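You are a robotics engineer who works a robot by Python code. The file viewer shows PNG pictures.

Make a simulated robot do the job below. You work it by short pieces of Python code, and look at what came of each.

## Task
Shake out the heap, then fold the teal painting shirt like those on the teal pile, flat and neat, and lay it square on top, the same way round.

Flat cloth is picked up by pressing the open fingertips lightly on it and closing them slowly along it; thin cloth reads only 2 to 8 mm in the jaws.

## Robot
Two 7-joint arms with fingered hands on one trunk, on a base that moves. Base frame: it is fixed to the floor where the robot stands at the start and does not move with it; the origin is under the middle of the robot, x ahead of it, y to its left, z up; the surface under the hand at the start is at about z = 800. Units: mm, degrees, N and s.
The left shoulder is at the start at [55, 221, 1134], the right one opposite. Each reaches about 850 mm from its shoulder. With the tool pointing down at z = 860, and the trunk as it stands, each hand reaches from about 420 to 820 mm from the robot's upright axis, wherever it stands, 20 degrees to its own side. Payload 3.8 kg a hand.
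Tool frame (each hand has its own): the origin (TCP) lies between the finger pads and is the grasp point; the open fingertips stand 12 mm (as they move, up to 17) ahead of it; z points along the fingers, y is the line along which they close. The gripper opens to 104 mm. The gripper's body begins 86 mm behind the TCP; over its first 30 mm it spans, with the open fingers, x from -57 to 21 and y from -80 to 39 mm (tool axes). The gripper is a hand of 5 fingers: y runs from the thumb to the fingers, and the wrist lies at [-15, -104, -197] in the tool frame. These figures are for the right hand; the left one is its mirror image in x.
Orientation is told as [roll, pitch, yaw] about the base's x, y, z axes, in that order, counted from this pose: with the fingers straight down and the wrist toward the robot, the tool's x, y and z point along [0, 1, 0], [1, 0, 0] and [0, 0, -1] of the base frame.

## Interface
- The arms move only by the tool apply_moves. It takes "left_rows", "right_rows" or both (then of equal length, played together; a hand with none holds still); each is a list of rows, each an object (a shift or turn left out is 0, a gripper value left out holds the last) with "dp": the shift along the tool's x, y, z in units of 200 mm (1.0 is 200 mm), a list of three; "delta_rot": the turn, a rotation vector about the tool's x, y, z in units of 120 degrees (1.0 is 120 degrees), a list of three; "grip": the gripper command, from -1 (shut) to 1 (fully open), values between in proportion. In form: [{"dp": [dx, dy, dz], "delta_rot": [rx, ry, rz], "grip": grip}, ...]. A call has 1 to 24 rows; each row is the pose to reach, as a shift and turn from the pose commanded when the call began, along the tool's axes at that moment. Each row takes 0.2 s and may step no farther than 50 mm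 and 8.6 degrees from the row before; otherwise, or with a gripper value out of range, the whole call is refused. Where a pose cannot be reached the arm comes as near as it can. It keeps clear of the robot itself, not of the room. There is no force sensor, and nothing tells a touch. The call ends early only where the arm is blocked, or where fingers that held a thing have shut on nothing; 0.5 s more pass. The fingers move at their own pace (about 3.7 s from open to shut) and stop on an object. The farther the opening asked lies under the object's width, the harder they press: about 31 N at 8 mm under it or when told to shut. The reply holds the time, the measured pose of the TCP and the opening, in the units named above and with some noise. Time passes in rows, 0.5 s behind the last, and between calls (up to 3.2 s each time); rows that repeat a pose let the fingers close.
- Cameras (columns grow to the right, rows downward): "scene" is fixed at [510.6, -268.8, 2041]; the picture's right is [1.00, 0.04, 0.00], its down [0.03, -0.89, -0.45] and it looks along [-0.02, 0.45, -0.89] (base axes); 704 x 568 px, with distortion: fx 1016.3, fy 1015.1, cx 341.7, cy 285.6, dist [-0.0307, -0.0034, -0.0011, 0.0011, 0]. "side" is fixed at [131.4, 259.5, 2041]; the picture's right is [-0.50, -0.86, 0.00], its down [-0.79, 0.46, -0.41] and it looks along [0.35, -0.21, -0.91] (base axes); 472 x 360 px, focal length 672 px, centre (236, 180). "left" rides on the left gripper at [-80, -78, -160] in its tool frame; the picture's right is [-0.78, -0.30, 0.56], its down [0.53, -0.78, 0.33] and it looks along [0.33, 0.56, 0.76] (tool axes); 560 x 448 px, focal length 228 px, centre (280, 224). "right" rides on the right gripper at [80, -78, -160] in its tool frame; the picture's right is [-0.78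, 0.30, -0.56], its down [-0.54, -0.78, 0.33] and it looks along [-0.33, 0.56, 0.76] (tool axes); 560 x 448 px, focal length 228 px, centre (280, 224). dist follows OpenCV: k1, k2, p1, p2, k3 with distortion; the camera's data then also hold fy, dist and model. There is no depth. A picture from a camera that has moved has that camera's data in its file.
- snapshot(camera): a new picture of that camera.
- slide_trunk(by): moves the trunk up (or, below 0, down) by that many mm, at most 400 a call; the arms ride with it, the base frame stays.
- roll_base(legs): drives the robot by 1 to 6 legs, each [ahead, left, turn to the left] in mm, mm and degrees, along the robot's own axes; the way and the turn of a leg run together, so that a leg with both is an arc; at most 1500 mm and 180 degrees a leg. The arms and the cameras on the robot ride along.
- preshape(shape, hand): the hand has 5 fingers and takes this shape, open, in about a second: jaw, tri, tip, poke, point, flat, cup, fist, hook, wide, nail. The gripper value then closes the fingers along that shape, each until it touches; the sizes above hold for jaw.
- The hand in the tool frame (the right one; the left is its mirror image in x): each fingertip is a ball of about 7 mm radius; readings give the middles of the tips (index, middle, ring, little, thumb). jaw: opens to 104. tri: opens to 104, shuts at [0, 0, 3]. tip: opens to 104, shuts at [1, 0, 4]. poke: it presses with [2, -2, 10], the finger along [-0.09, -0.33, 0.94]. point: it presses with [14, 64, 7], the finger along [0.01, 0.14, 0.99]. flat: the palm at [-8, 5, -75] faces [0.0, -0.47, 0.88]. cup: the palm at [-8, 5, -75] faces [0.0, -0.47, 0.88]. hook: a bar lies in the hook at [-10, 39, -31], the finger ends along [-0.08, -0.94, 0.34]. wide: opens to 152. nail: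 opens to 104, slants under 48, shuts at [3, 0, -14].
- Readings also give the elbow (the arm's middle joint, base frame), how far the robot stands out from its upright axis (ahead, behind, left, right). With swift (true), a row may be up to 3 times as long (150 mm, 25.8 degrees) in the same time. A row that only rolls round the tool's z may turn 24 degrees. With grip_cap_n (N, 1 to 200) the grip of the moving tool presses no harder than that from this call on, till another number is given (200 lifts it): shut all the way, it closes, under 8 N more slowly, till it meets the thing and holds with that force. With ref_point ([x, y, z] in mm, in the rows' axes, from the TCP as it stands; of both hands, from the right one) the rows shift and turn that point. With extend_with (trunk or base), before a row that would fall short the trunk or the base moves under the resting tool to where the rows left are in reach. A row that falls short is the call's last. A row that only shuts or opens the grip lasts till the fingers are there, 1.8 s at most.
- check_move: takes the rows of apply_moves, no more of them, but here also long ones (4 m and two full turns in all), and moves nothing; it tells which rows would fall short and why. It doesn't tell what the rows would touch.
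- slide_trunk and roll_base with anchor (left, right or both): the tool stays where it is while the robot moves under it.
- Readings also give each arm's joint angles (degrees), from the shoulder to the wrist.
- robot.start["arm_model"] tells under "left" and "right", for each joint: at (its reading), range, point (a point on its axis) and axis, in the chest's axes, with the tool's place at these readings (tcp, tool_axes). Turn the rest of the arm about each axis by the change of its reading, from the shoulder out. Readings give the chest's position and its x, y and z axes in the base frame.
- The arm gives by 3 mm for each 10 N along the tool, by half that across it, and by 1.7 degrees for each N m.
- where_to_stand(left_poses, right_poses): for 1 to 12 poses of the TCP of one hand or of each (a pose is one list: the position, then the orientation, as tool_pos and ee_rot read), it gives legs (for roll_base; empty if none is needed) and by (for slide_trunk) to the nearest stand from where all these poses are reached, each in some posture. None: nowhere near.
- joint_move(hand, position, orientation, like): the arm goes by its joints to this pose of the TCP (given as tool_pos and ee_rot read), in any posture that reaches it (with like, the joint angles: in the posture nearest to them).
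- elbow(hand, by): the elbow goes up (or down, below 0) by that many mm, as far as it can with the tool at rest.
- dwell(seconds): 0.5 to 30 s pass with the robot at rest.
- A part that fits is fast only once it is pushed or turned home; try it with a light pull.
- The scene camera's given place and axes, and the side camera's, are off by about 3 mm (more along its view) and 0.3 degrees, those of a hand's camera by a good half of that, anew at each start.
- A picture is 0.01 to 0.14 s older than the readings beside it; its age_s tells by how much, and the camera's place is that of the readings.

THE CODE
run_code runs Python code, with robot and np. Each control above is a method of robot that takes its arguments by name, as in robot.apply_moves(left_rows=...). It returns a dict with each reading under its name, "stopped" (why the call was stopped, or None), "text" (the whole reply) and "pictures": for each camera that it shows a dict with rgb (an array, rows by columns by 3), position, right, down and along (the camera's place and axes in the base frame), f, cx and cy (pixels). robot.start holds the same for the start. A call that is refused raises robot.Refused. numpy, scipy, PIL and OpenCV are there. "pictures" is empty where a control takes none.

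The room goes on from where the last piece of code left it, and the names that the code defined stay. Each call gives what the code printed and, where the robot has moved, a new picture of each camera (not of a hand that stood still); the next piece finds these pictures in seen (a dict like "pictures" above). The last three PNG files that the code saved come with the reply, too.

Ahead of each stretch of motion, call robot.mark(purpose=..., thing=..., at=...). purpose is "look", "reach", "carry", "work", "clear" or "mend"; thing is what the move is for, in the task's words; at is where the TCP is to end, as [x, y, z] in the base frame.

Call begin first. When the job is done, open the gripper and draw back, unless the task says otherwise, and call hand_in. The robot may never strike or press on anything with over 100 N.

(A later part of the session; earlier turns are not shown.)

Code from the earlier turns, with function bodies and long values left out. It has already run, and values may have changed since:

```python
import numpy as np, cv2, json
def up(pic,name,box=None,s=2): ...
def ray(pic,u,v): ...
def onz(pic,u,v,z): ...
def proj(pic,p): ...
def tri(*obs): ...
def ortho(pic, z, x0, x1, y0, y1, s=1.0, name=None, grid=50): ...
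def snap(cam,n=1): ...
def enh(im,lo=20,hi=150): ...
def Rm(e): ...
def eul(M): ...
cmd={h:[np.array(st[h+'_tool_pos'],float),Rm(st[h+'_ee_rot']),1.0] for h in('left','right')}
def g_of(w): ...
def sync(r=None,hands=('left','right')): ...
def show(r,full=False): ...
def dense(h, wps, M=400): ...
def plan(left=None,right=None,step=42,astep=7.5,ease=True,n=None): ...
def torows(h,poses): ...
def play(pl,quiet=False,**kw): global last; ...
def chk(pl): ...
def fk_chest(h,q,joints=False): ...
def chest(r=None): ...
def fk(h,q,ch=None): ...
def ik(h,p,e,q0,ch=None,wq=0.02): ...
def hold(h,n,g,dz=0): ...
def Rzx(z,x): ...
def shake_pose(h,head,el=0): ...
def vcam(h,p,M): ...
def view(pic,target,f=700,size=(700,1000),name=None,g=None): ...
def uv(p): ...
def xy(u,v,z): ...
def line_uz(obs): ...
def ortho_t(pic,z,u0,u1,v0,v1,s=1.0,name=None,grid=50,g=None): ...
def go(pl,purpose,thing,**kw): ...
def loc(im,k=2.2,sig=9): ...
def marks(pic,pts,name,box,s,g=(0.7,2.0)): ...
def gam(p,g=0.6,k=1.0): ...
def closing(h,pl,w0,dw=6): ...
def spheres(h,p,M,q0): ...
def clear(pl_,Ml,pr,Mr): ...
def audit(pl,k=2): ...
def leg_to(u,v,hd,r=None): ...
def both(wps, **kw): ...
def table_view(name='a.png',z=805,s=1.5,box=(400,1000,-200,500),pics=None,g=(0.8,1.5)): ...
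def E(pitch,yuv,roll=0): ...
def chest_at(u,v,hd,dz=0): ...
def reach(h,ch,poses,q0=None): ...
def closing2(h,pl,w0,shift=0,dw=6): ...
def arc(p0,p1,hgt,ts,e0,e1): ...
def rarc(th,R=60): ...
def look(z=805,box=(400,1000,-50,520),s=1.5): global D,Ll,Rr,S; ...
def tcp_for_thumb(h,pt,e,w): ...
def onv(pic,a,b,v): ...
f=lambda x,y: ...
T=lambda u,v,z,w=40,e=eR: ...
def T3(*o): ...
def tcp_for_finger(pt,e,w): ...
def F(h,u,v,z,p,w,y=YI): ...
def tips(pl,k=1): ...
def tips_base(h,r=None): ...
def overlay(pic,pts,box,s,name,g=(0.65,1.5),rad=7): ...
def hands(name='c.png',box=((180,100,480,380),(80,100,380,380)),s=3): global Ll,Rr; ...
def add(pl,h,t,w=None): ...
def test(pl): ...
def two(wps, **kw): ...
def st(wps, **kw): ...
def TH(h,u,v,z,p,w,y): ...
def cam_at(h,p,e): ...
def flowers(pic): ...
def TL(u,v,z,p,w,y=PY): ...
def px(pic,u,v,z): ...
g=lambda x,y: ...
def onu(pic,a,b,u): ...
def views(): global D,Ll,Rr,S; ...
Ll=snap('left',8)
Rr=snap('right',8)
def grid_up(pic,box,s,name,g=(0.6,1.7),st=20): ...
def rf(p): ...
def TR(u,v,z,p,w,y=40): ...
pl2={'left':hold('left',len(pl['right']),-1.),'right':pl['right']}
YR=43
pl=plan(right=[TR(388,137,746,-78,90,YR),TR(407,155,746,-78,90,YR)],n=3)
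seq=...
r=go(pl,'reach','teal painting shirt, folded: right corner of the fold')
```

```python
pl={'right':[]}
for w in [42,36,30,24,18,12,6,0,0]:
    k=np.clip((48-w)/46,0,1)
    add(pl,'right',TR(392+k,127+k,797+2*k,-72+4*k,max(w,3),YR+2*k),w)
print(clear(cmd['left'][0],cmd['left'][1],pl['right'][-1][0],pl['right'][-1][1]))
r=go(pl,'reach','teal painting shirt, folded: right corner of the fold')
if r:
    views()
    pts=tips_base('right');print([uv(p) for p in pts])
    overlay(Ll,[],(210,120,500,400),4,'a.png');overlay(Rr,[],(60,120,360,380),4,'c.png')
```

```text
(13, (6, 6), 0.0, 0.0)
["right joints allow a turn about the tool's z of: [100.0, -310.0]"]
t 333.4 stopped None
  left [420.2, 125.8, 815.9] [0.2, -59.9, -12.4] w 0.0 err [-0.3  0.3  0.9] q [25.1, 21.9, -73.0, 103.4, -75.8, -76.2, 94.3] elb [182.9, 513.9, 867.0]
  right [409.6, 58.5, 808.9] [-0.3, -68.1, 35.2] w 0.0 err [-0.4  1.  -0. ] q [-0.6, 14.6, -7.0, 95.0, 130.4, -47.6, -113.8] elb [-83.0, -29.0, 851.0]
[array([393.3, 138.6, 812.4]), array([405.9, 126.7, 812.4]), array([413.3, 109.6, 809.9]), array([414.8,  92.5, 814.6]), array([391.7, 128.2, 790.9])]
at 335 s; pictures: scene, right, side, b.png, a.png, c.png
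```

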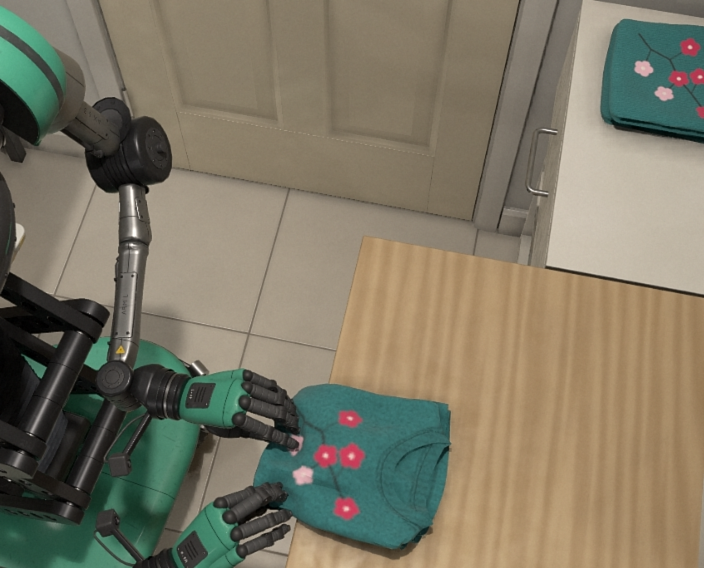

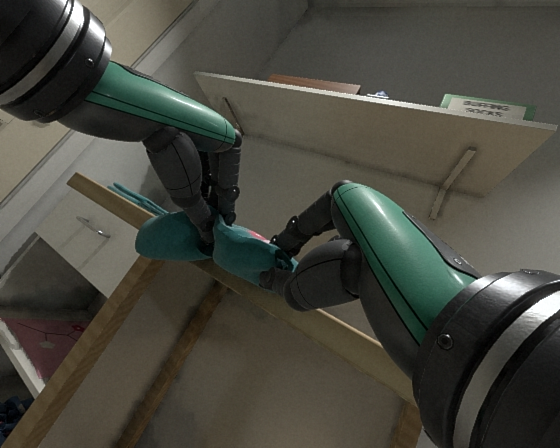

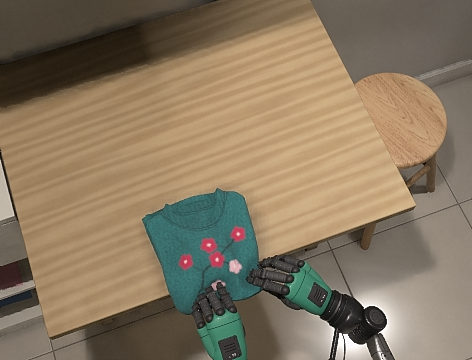

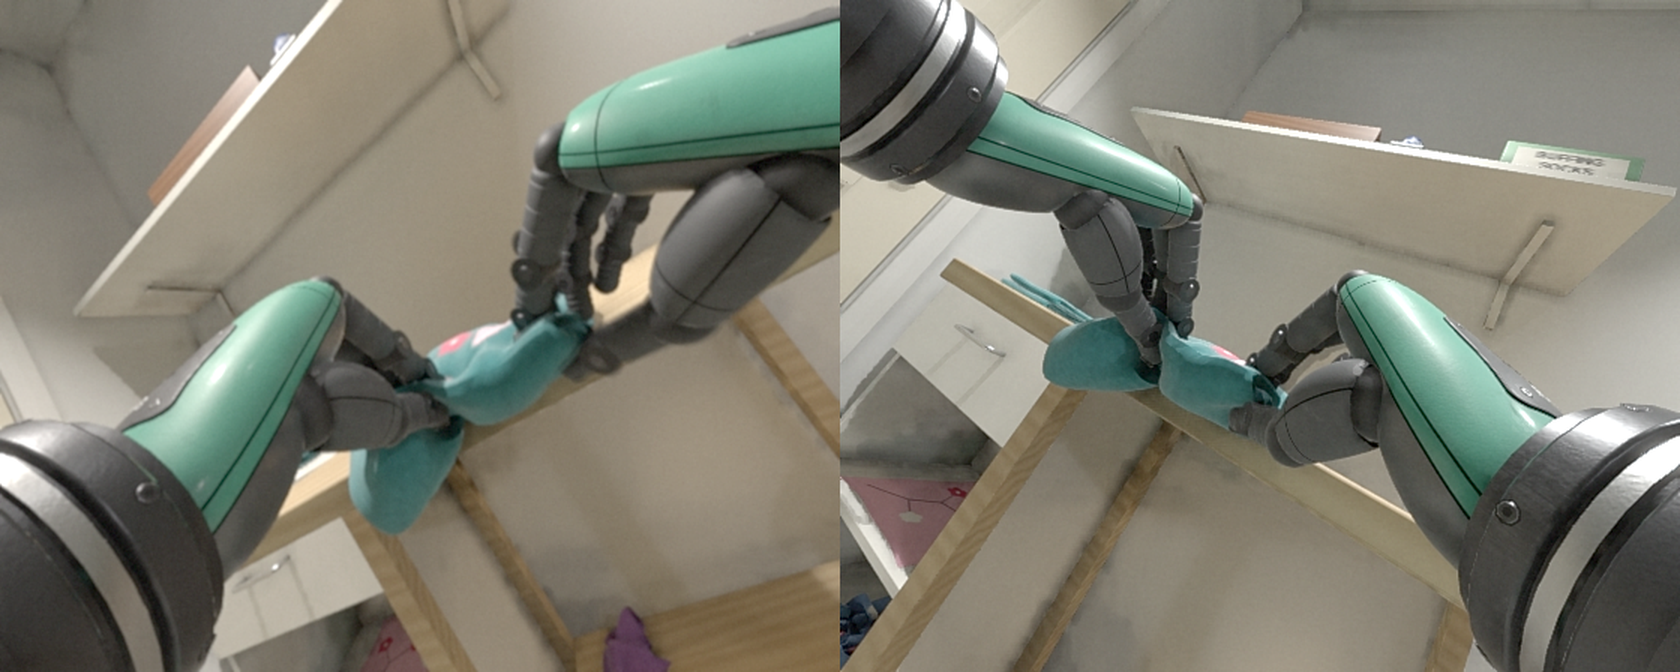

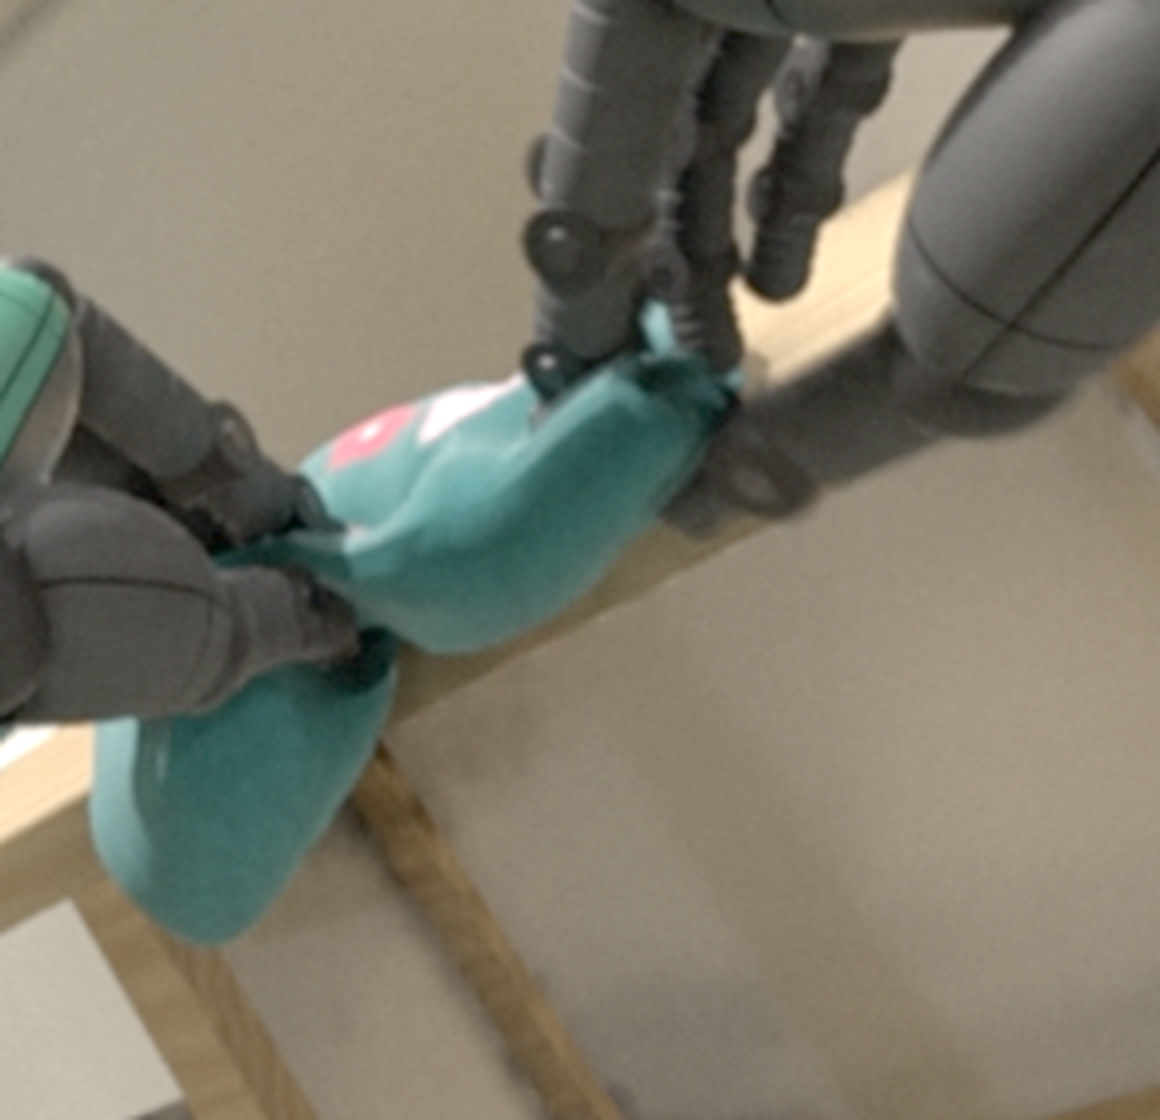

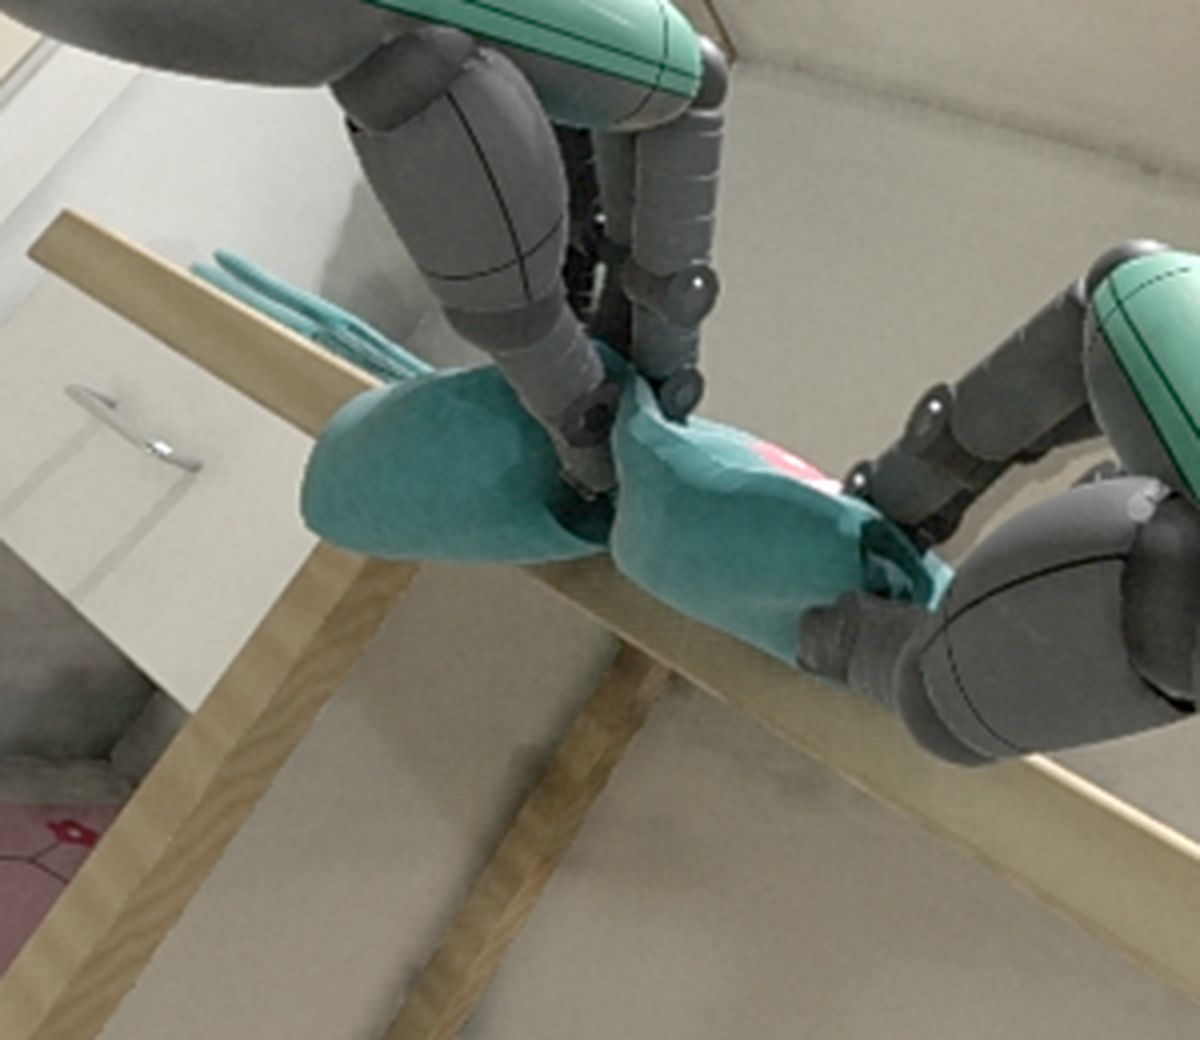

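```python
tl=uv(tips_base('left')[4]);print(tl,uv(cmd['right'][0]))
YL=6
pl={'left':[],'right':[]}
for w in [7,14,21,28]:
    add(pl,'left',TL(tl[0]-w*0.1,tl[1],tl[2]-w*0.08,-60,w));pl['right'].append(tuple(cmd['right']))
r=go(pl,'reach','teal painting shirt, folded: left corner of the fold',quiet=True)
pR=cmd['right'][0]
pl=plan(left=[TL(362,199,797,-63,90),TL(345,208,780,-69,90,1),TL(343,226,755,-75,90,4),TL(355,238,742,-78,90,YL)],
        right=[(pR+xy(0,-1,1),E(-64,45),0),(pR+xy(0,-3,2),E(-60,45),0),(pR+xy(0,-5,3),E(-57,44),0),(pR+xy(0,-6,4),E(-55,43),0)],n=11)
audit(pl,3);print(test(pl))
r=go(pl,'reach','teal painting shirt, folded: left corner of the fold')
if r:
    views()
    pts=tips_base('left');print([uv(p) for p in pts],[uv(p) for p in tips_base('right')])
    overlay(Ll,pts,(200,100,500,400),4,'a.png');overlay(Rr,pts,(30,120,330,380),4,'c.png')
```

```text
[392.7 196.  807.7] [393.5 128.5 808.9]
["left joints allow a turn about the tool's z of: [320.0, -80.0]", "right joints allow a turn about the tool's z of: [100.0, -310.0]"]
[395.6 195.9 831.5] [393.5 128.4 809.1] sep 71 (18, (6, 6), 0.0, 0.0)
[372.5 201.5 841.6] [393.5 126.7 810.4] sep 84 (13, (6, 6), 0.0, 0.0)
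[357.4 215.3 821.5] [393.5 124.7 811.3] sep 98 (24, (6, 6), 0.0, 0.1)
[359.3 235.3 797.9] [393.5 122.8 812.6] sep 119 (56, (6, 6), 0.1, 0.1)
[363.  238.8 794.5] [393.5 122.5 812.9] sep 122 (62, (6, 6), 0.1, 0.1)
every row is in reach
["left joints allow a turn about the tool's z of: [270.0, -80.0]", "right joints allow a turn about the tool's z of: [100.0, -290.0]"]
t 338.8 stopped None
  left [399.0, 171.8, 795.3] [0.3, -78.1, -4.4] w 89.7 err [-0.3  0.3  0.8] q [23.0, 19.7, -78.2, 87.8, -96.9, -92.5, 108.4] elb [168.9, 506.0, 861.0]
  right [409.2, 52.2, 813.6] [0.1, -55.4, 32.9] w 0.0 err [0.3 0.6 0.7] q [-0.6, 27.6, -13.6, 105.9, 120.4, -30.2, -96.0] elb [-96.0, -85.9, 871.9]
[array([378.1, 234.3, 846. ]), array([375.7, 251.4, 845.5]), array([370.9, 267.6, 846.3]), array([354.3, 281. , 847.4]), array([354.3, 237.8, 742.6])] [array([394.8, 132.7, 815.6]), array([403.2, 123.9, 816.1]), array([412.3, 102.7, 813.6]), array([415.3,  86.6, 821.4]), array([390.3, 121.9, 801.3])]
at 340 s; pictures: scene, right, left, side, b.png, a.png, c.png
```

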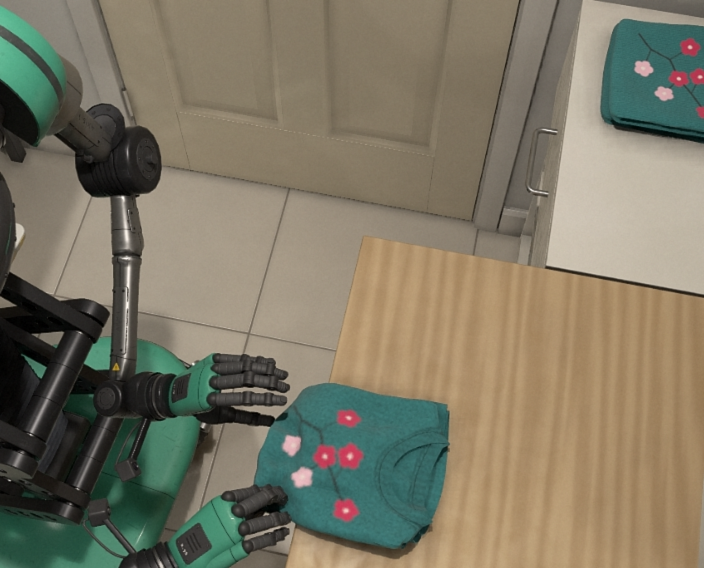

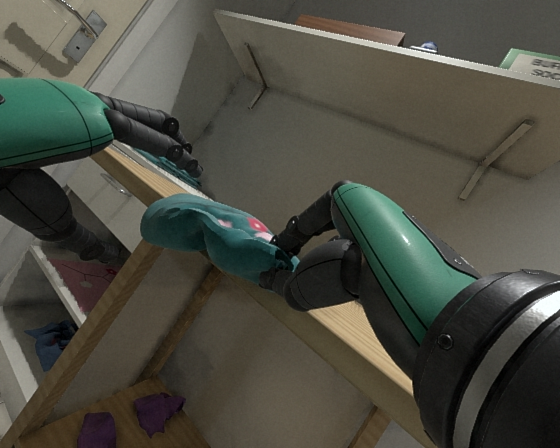

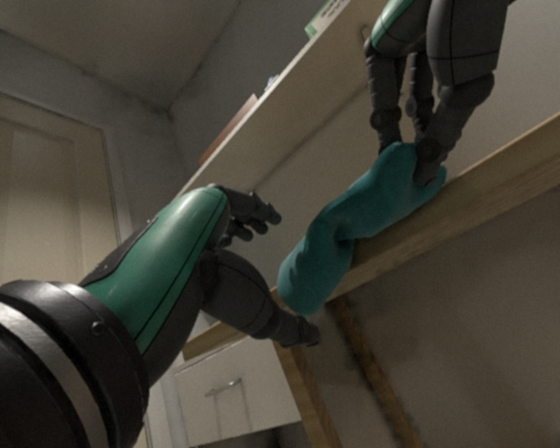

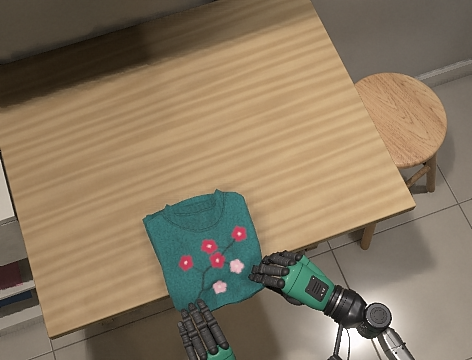

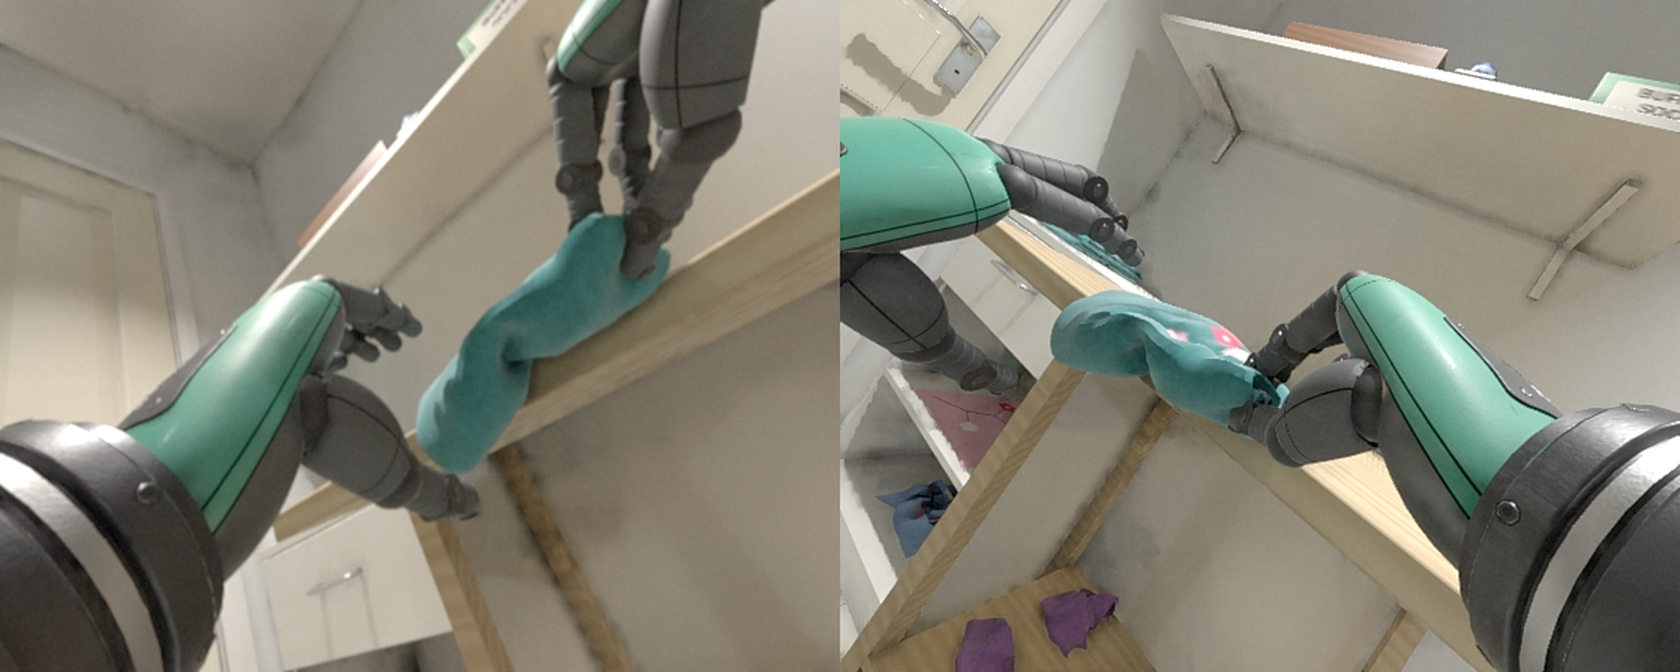

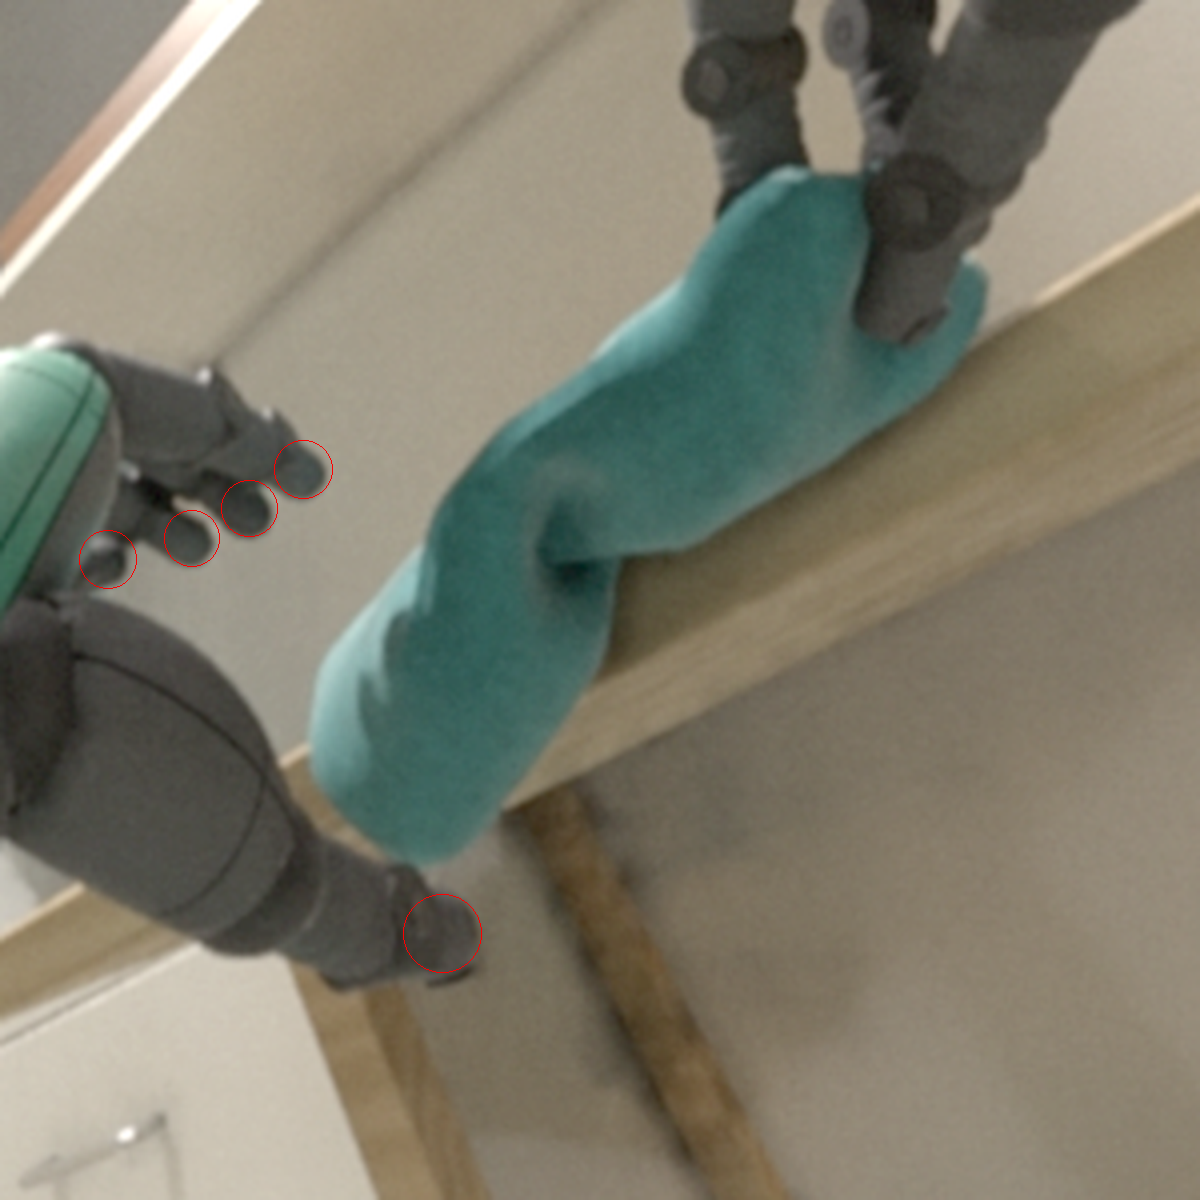

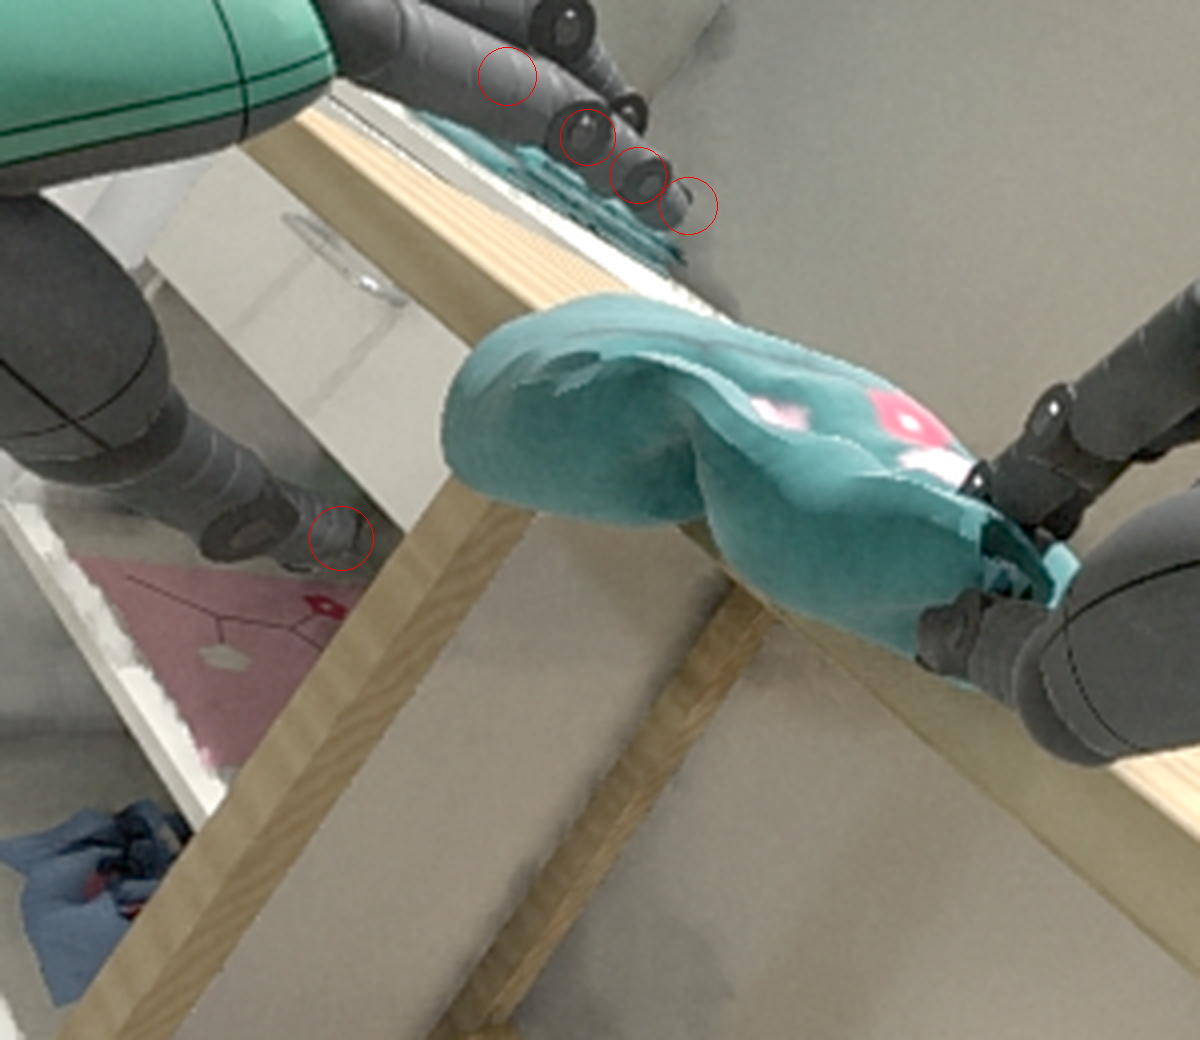

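```python
tip,e=T3((Ll,307,314),(Rr,146,240));print(tip,e,onu(Ll,307,315,tip[0]),onu(Ll,279,285,tip[0]+10),onu(Ll,330,298,tip[0]))
vt=float(onu(Ll,307,315,tip[0])[1]);zt=float(onu(Ll,307,315,tip[0])[2])
v0=vt-8;z0=zt-12;print(v0,z0)
pl=plan(left=[TL(382,v0-2,z0-1,-78,90,YL),TL(411,v0,z0,-78,90,YL)],n=3)
for i,(u,k,p,w) in enumerate([(410,.16,-78,84),(407,.33,-77,78),(403,.5,-76,72),(399,.67,-75,66),(396,.82,-74,60),(395,.93,-73,54),(394,1,-72,48)]):
    add(pl,'left',TL(u,v0+(263-v0)*k*k**0.3,z0+(799-z0)*k,p,w,YL))
tips(pl,2);print(test(pl))
assert 235<v0<262 and 735<z0<770
r=go(pl,'reach','teal painting shirt, folded: left corner of the fold')
if r:
    views()
    pts=tips_base('left')
    overlay(Ll,pts,(200,100,500,400),4,'a.png');overlay(Rr,pts,(30,100,330,360),4,'c.png')
```

```text
[387.1 252.9 755. ] [0.1, 0.1] [387.1 253.5 754.4] [397.1 274.8 791.6] [387.1 226.1 758.3]
245.5 742.4
left
  tcp [376.9 241.9 794. ] fing [391.2 243.4 844.1] thumb [368.8 241.1 741.5] w 90
  tcp [419.  246.3 794.9] fing [433.4 247.9 845. ] thumb [411.  245.5 742.4] w 90
  tcp [414.6 250.4 807.5] fing [428.5 251.9 851.5] thumb [407.  249.6 761.1] w 78
  tcp [406.7 256.7 820.7] fing [420.5 258.2 858.4] thumb [399.  255.9 780.3] w 66
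  tcp [402.3 262.2 829.4] fing [415.7 263.6 860.8] thumb [395.  261.4 795. ] w 54
  tcp [401.  263.7 830.4] fing [414.  265.1 858.7] thumb [394. 263. 799.] w 48
every row is in reach
["left joints allow a turn about the tool's z of: [280.0, -100.0]"]
t 342.4 stopped None
  left [440.5, 189.8, 830.6] [0.3, -72.2, -4.6] w 49.6 err [-0.5  0.5  0.2] q [25.2, 27.0, -73.5, 100.6, -86.9, -85.4, 102.2] elb [188.2, 537.8, 875.9]
  right [409.2, 52.2, 813.5] [0.1, -55.5, 32.9] w 0.0 err [0.3 0.6 0.6] q [-0.6, 27.5, -13.5, 105.9, 120.4, -30.2, -96.1] elb [-96.0, -85.9, 871.9]
at 343 s; pictures: scene, left, side, b.png, a.png, c.png
```

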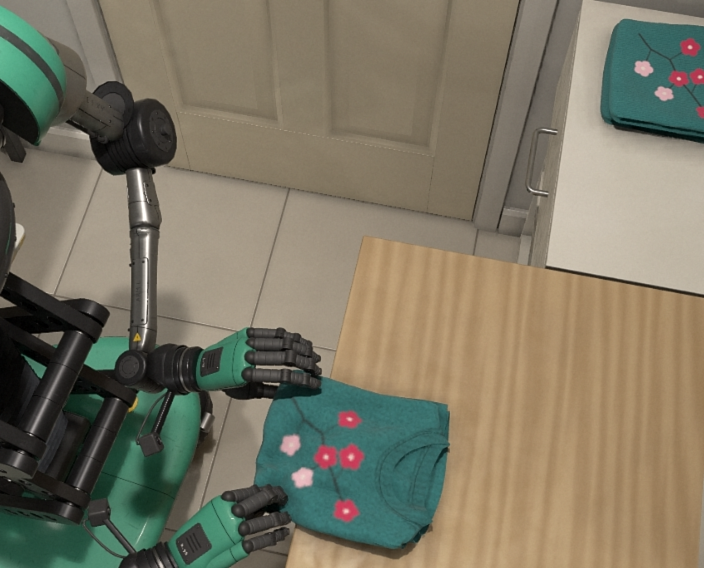

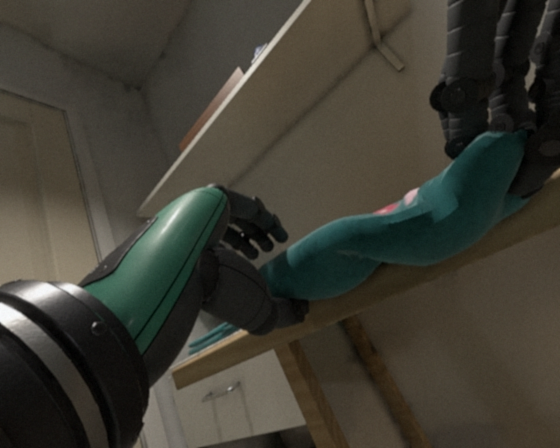

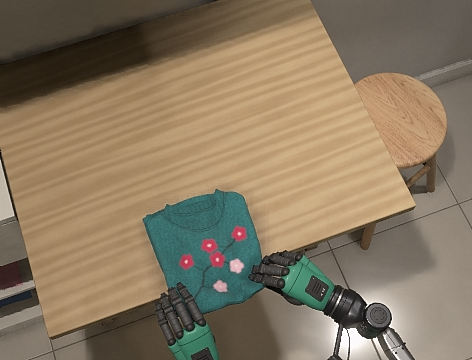

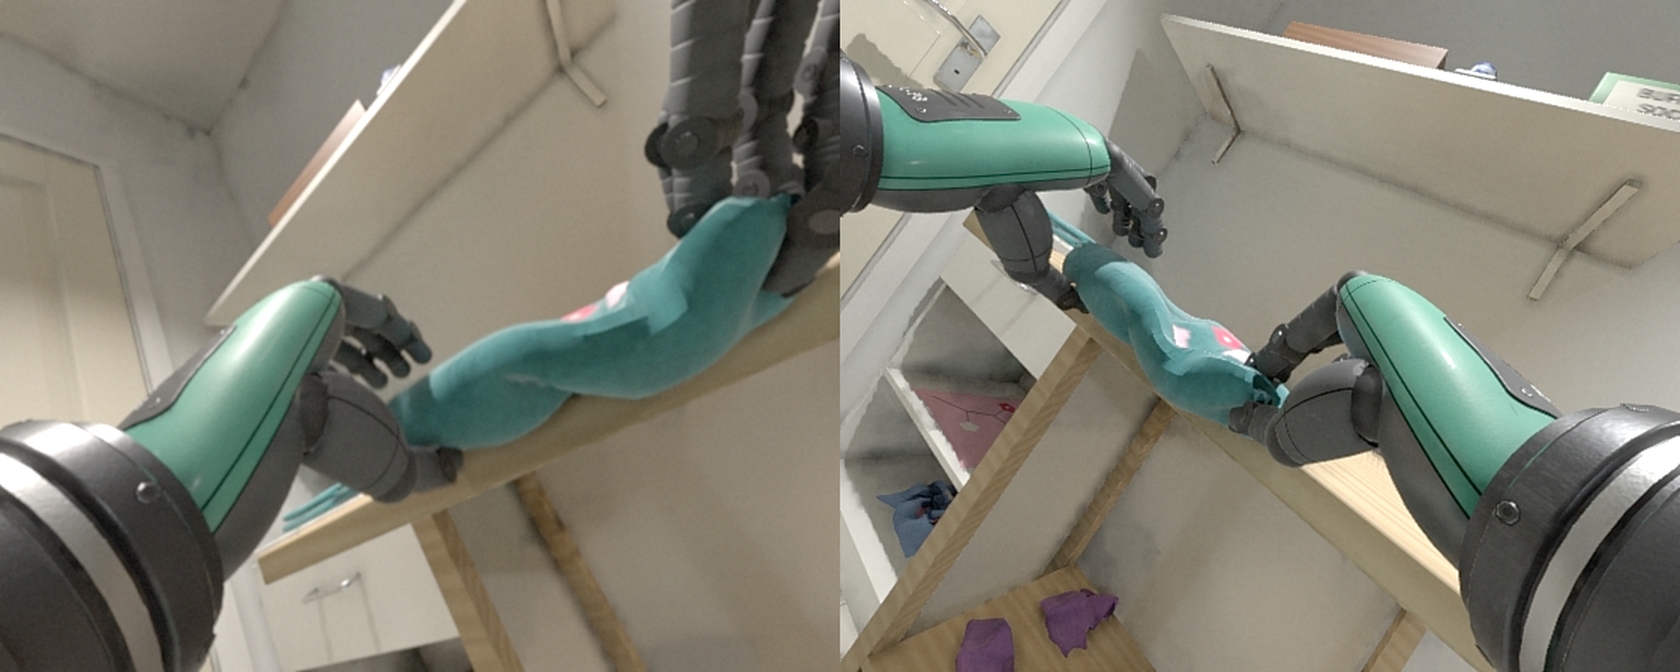

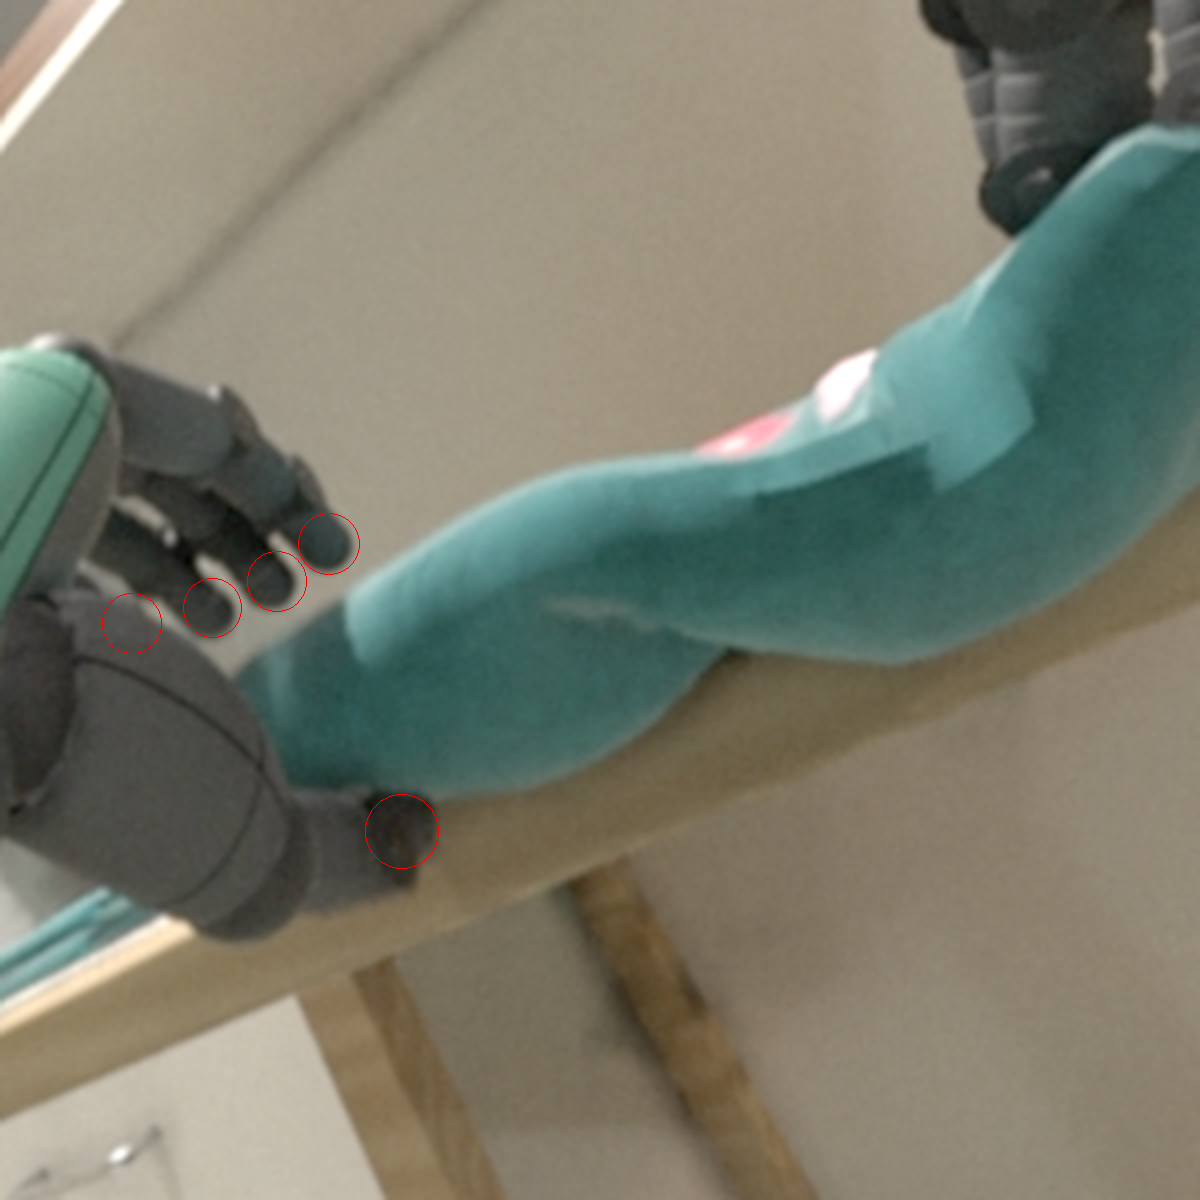

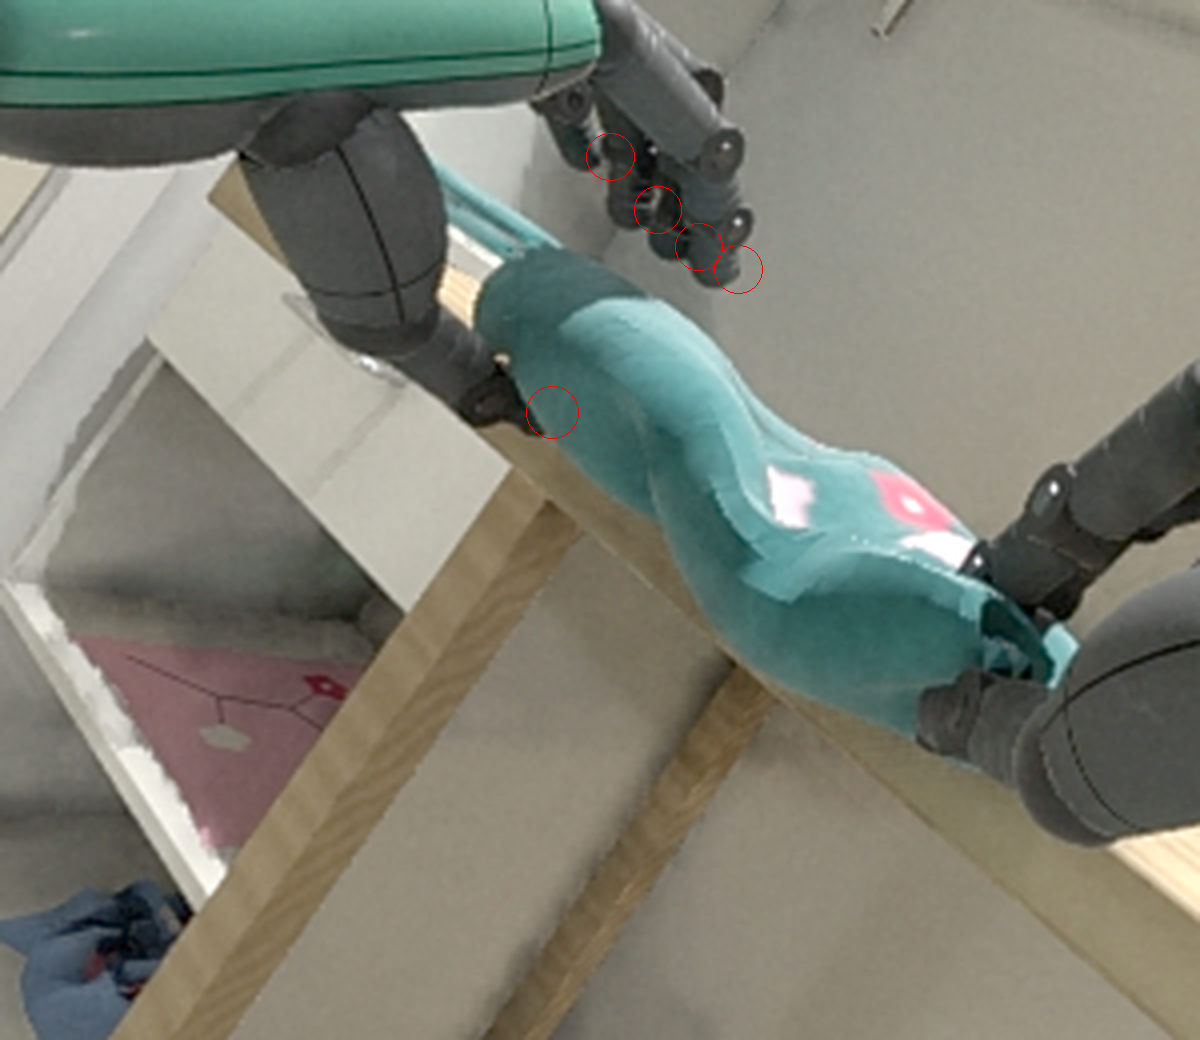

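```python
pl={'left':[]}
for w in [42,36,30,24,18,12,6,0,0,0]:
    k=np.clip((48-w)/46,0,1)
    add(pl,'left',TL(394+k,263,799+2*k,-72+6*k,max(w,3),YL),w)
r=go(pl,'reach','teal painting shirt, folded: left corner of the fold')
print([uv(p) for p in tips_base('left')])
pL=cmd['left'][0];pR=cmd['right'][0]
pl=plan(left=[(pL+xy(-1,9,8),E(-62,YL+1),0)],right=[(pR+xy(-1,-9,2),E(-53,42),0)],n=4)
r=go(pl,'work','teal painting shirt, folded: pull the fold straight')
if r:
    views();table_view('a.png',818,1.8,(330,720,0,400))
    print(uv(cmd['left'][0]),uv(cmd['right'][0]),[uv(p) for p in tips_base('left')],[uv(p) for p in tips_base('right')])
```

```text
["left joints allow a turn about the tool's z of: [290.0, -110.0]"]
t 345.2 stopped None
  left [436.2, 189.5, 812.0] [-0.5, -66.4, -3.8] w 0.0 err [ 0.1 -0.1  1.1] q [23.5, 26.8, -72.5, 102.0, -82.5, -84.0, 100.8] elb [181.1, 539.0, 873.0]
  right [409.2, 52.2, 813.5] [0.1, -55.5, 32.9] w 0.0 err [0.3 0.6 0.6] q [-0.6, 27.5, -13.5, 105.9, 120.4, -30.2, -96.1] elb [-96.0, -85.9, 871.9]
[array([403.7, 258.2, 814.2]), array([401.3, 274.7, 813.1]), array([393.4, 291.5, 811.3]), array([381.5, 305.5, 818.5]), array([393.7, 262.8, 795.8])]
["left joints allow a turn about the tool's z of: [300.0, -110.0]", "right joints allow a turn about the tool's z of: [120.0, -280.0]"]
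t 346.7 stopped None
  left [436.5, 198.2, 819.4] [-0.4, -62.3, -3.0] w 0.0 err [-0.2 -0.4  0.5] q [22.5, 28.5, -70.5, 107.3, -77.8, -83.3, 96.5] elb [178.0, 549.0, 875.1]
  right [406.7, 44.0, 815.0] [-0.4, -53.2, 32.2] w 0.0 err [0.3 1.1 0.1] q [-0.9, 30.9, -14.2, 108.1, 118.4, -26.9, -92.0] elb [-100.2, -100.1, 880.1]
[395.1 272.1 818.9] [392.5 113.5 814.9] [array([402.7, 267. , 821.1]), array([398.8, 285.8, 820.5]), array([391.7, 300.1, 818.7]), array([380.2, 314.5, 825.4]), array([391.5, 271.1, 806.8])] [array([394. , 124.2, 816.7]), array([402.2, 115.3, 817.3]), array([410.9,  93.9, 815.1]), array([413.8,  77.9, 823.3]), array([388.9, 113.1, 802.9])]
at 347 s; pictures: scene, right, left, side, b.png, a.png
```

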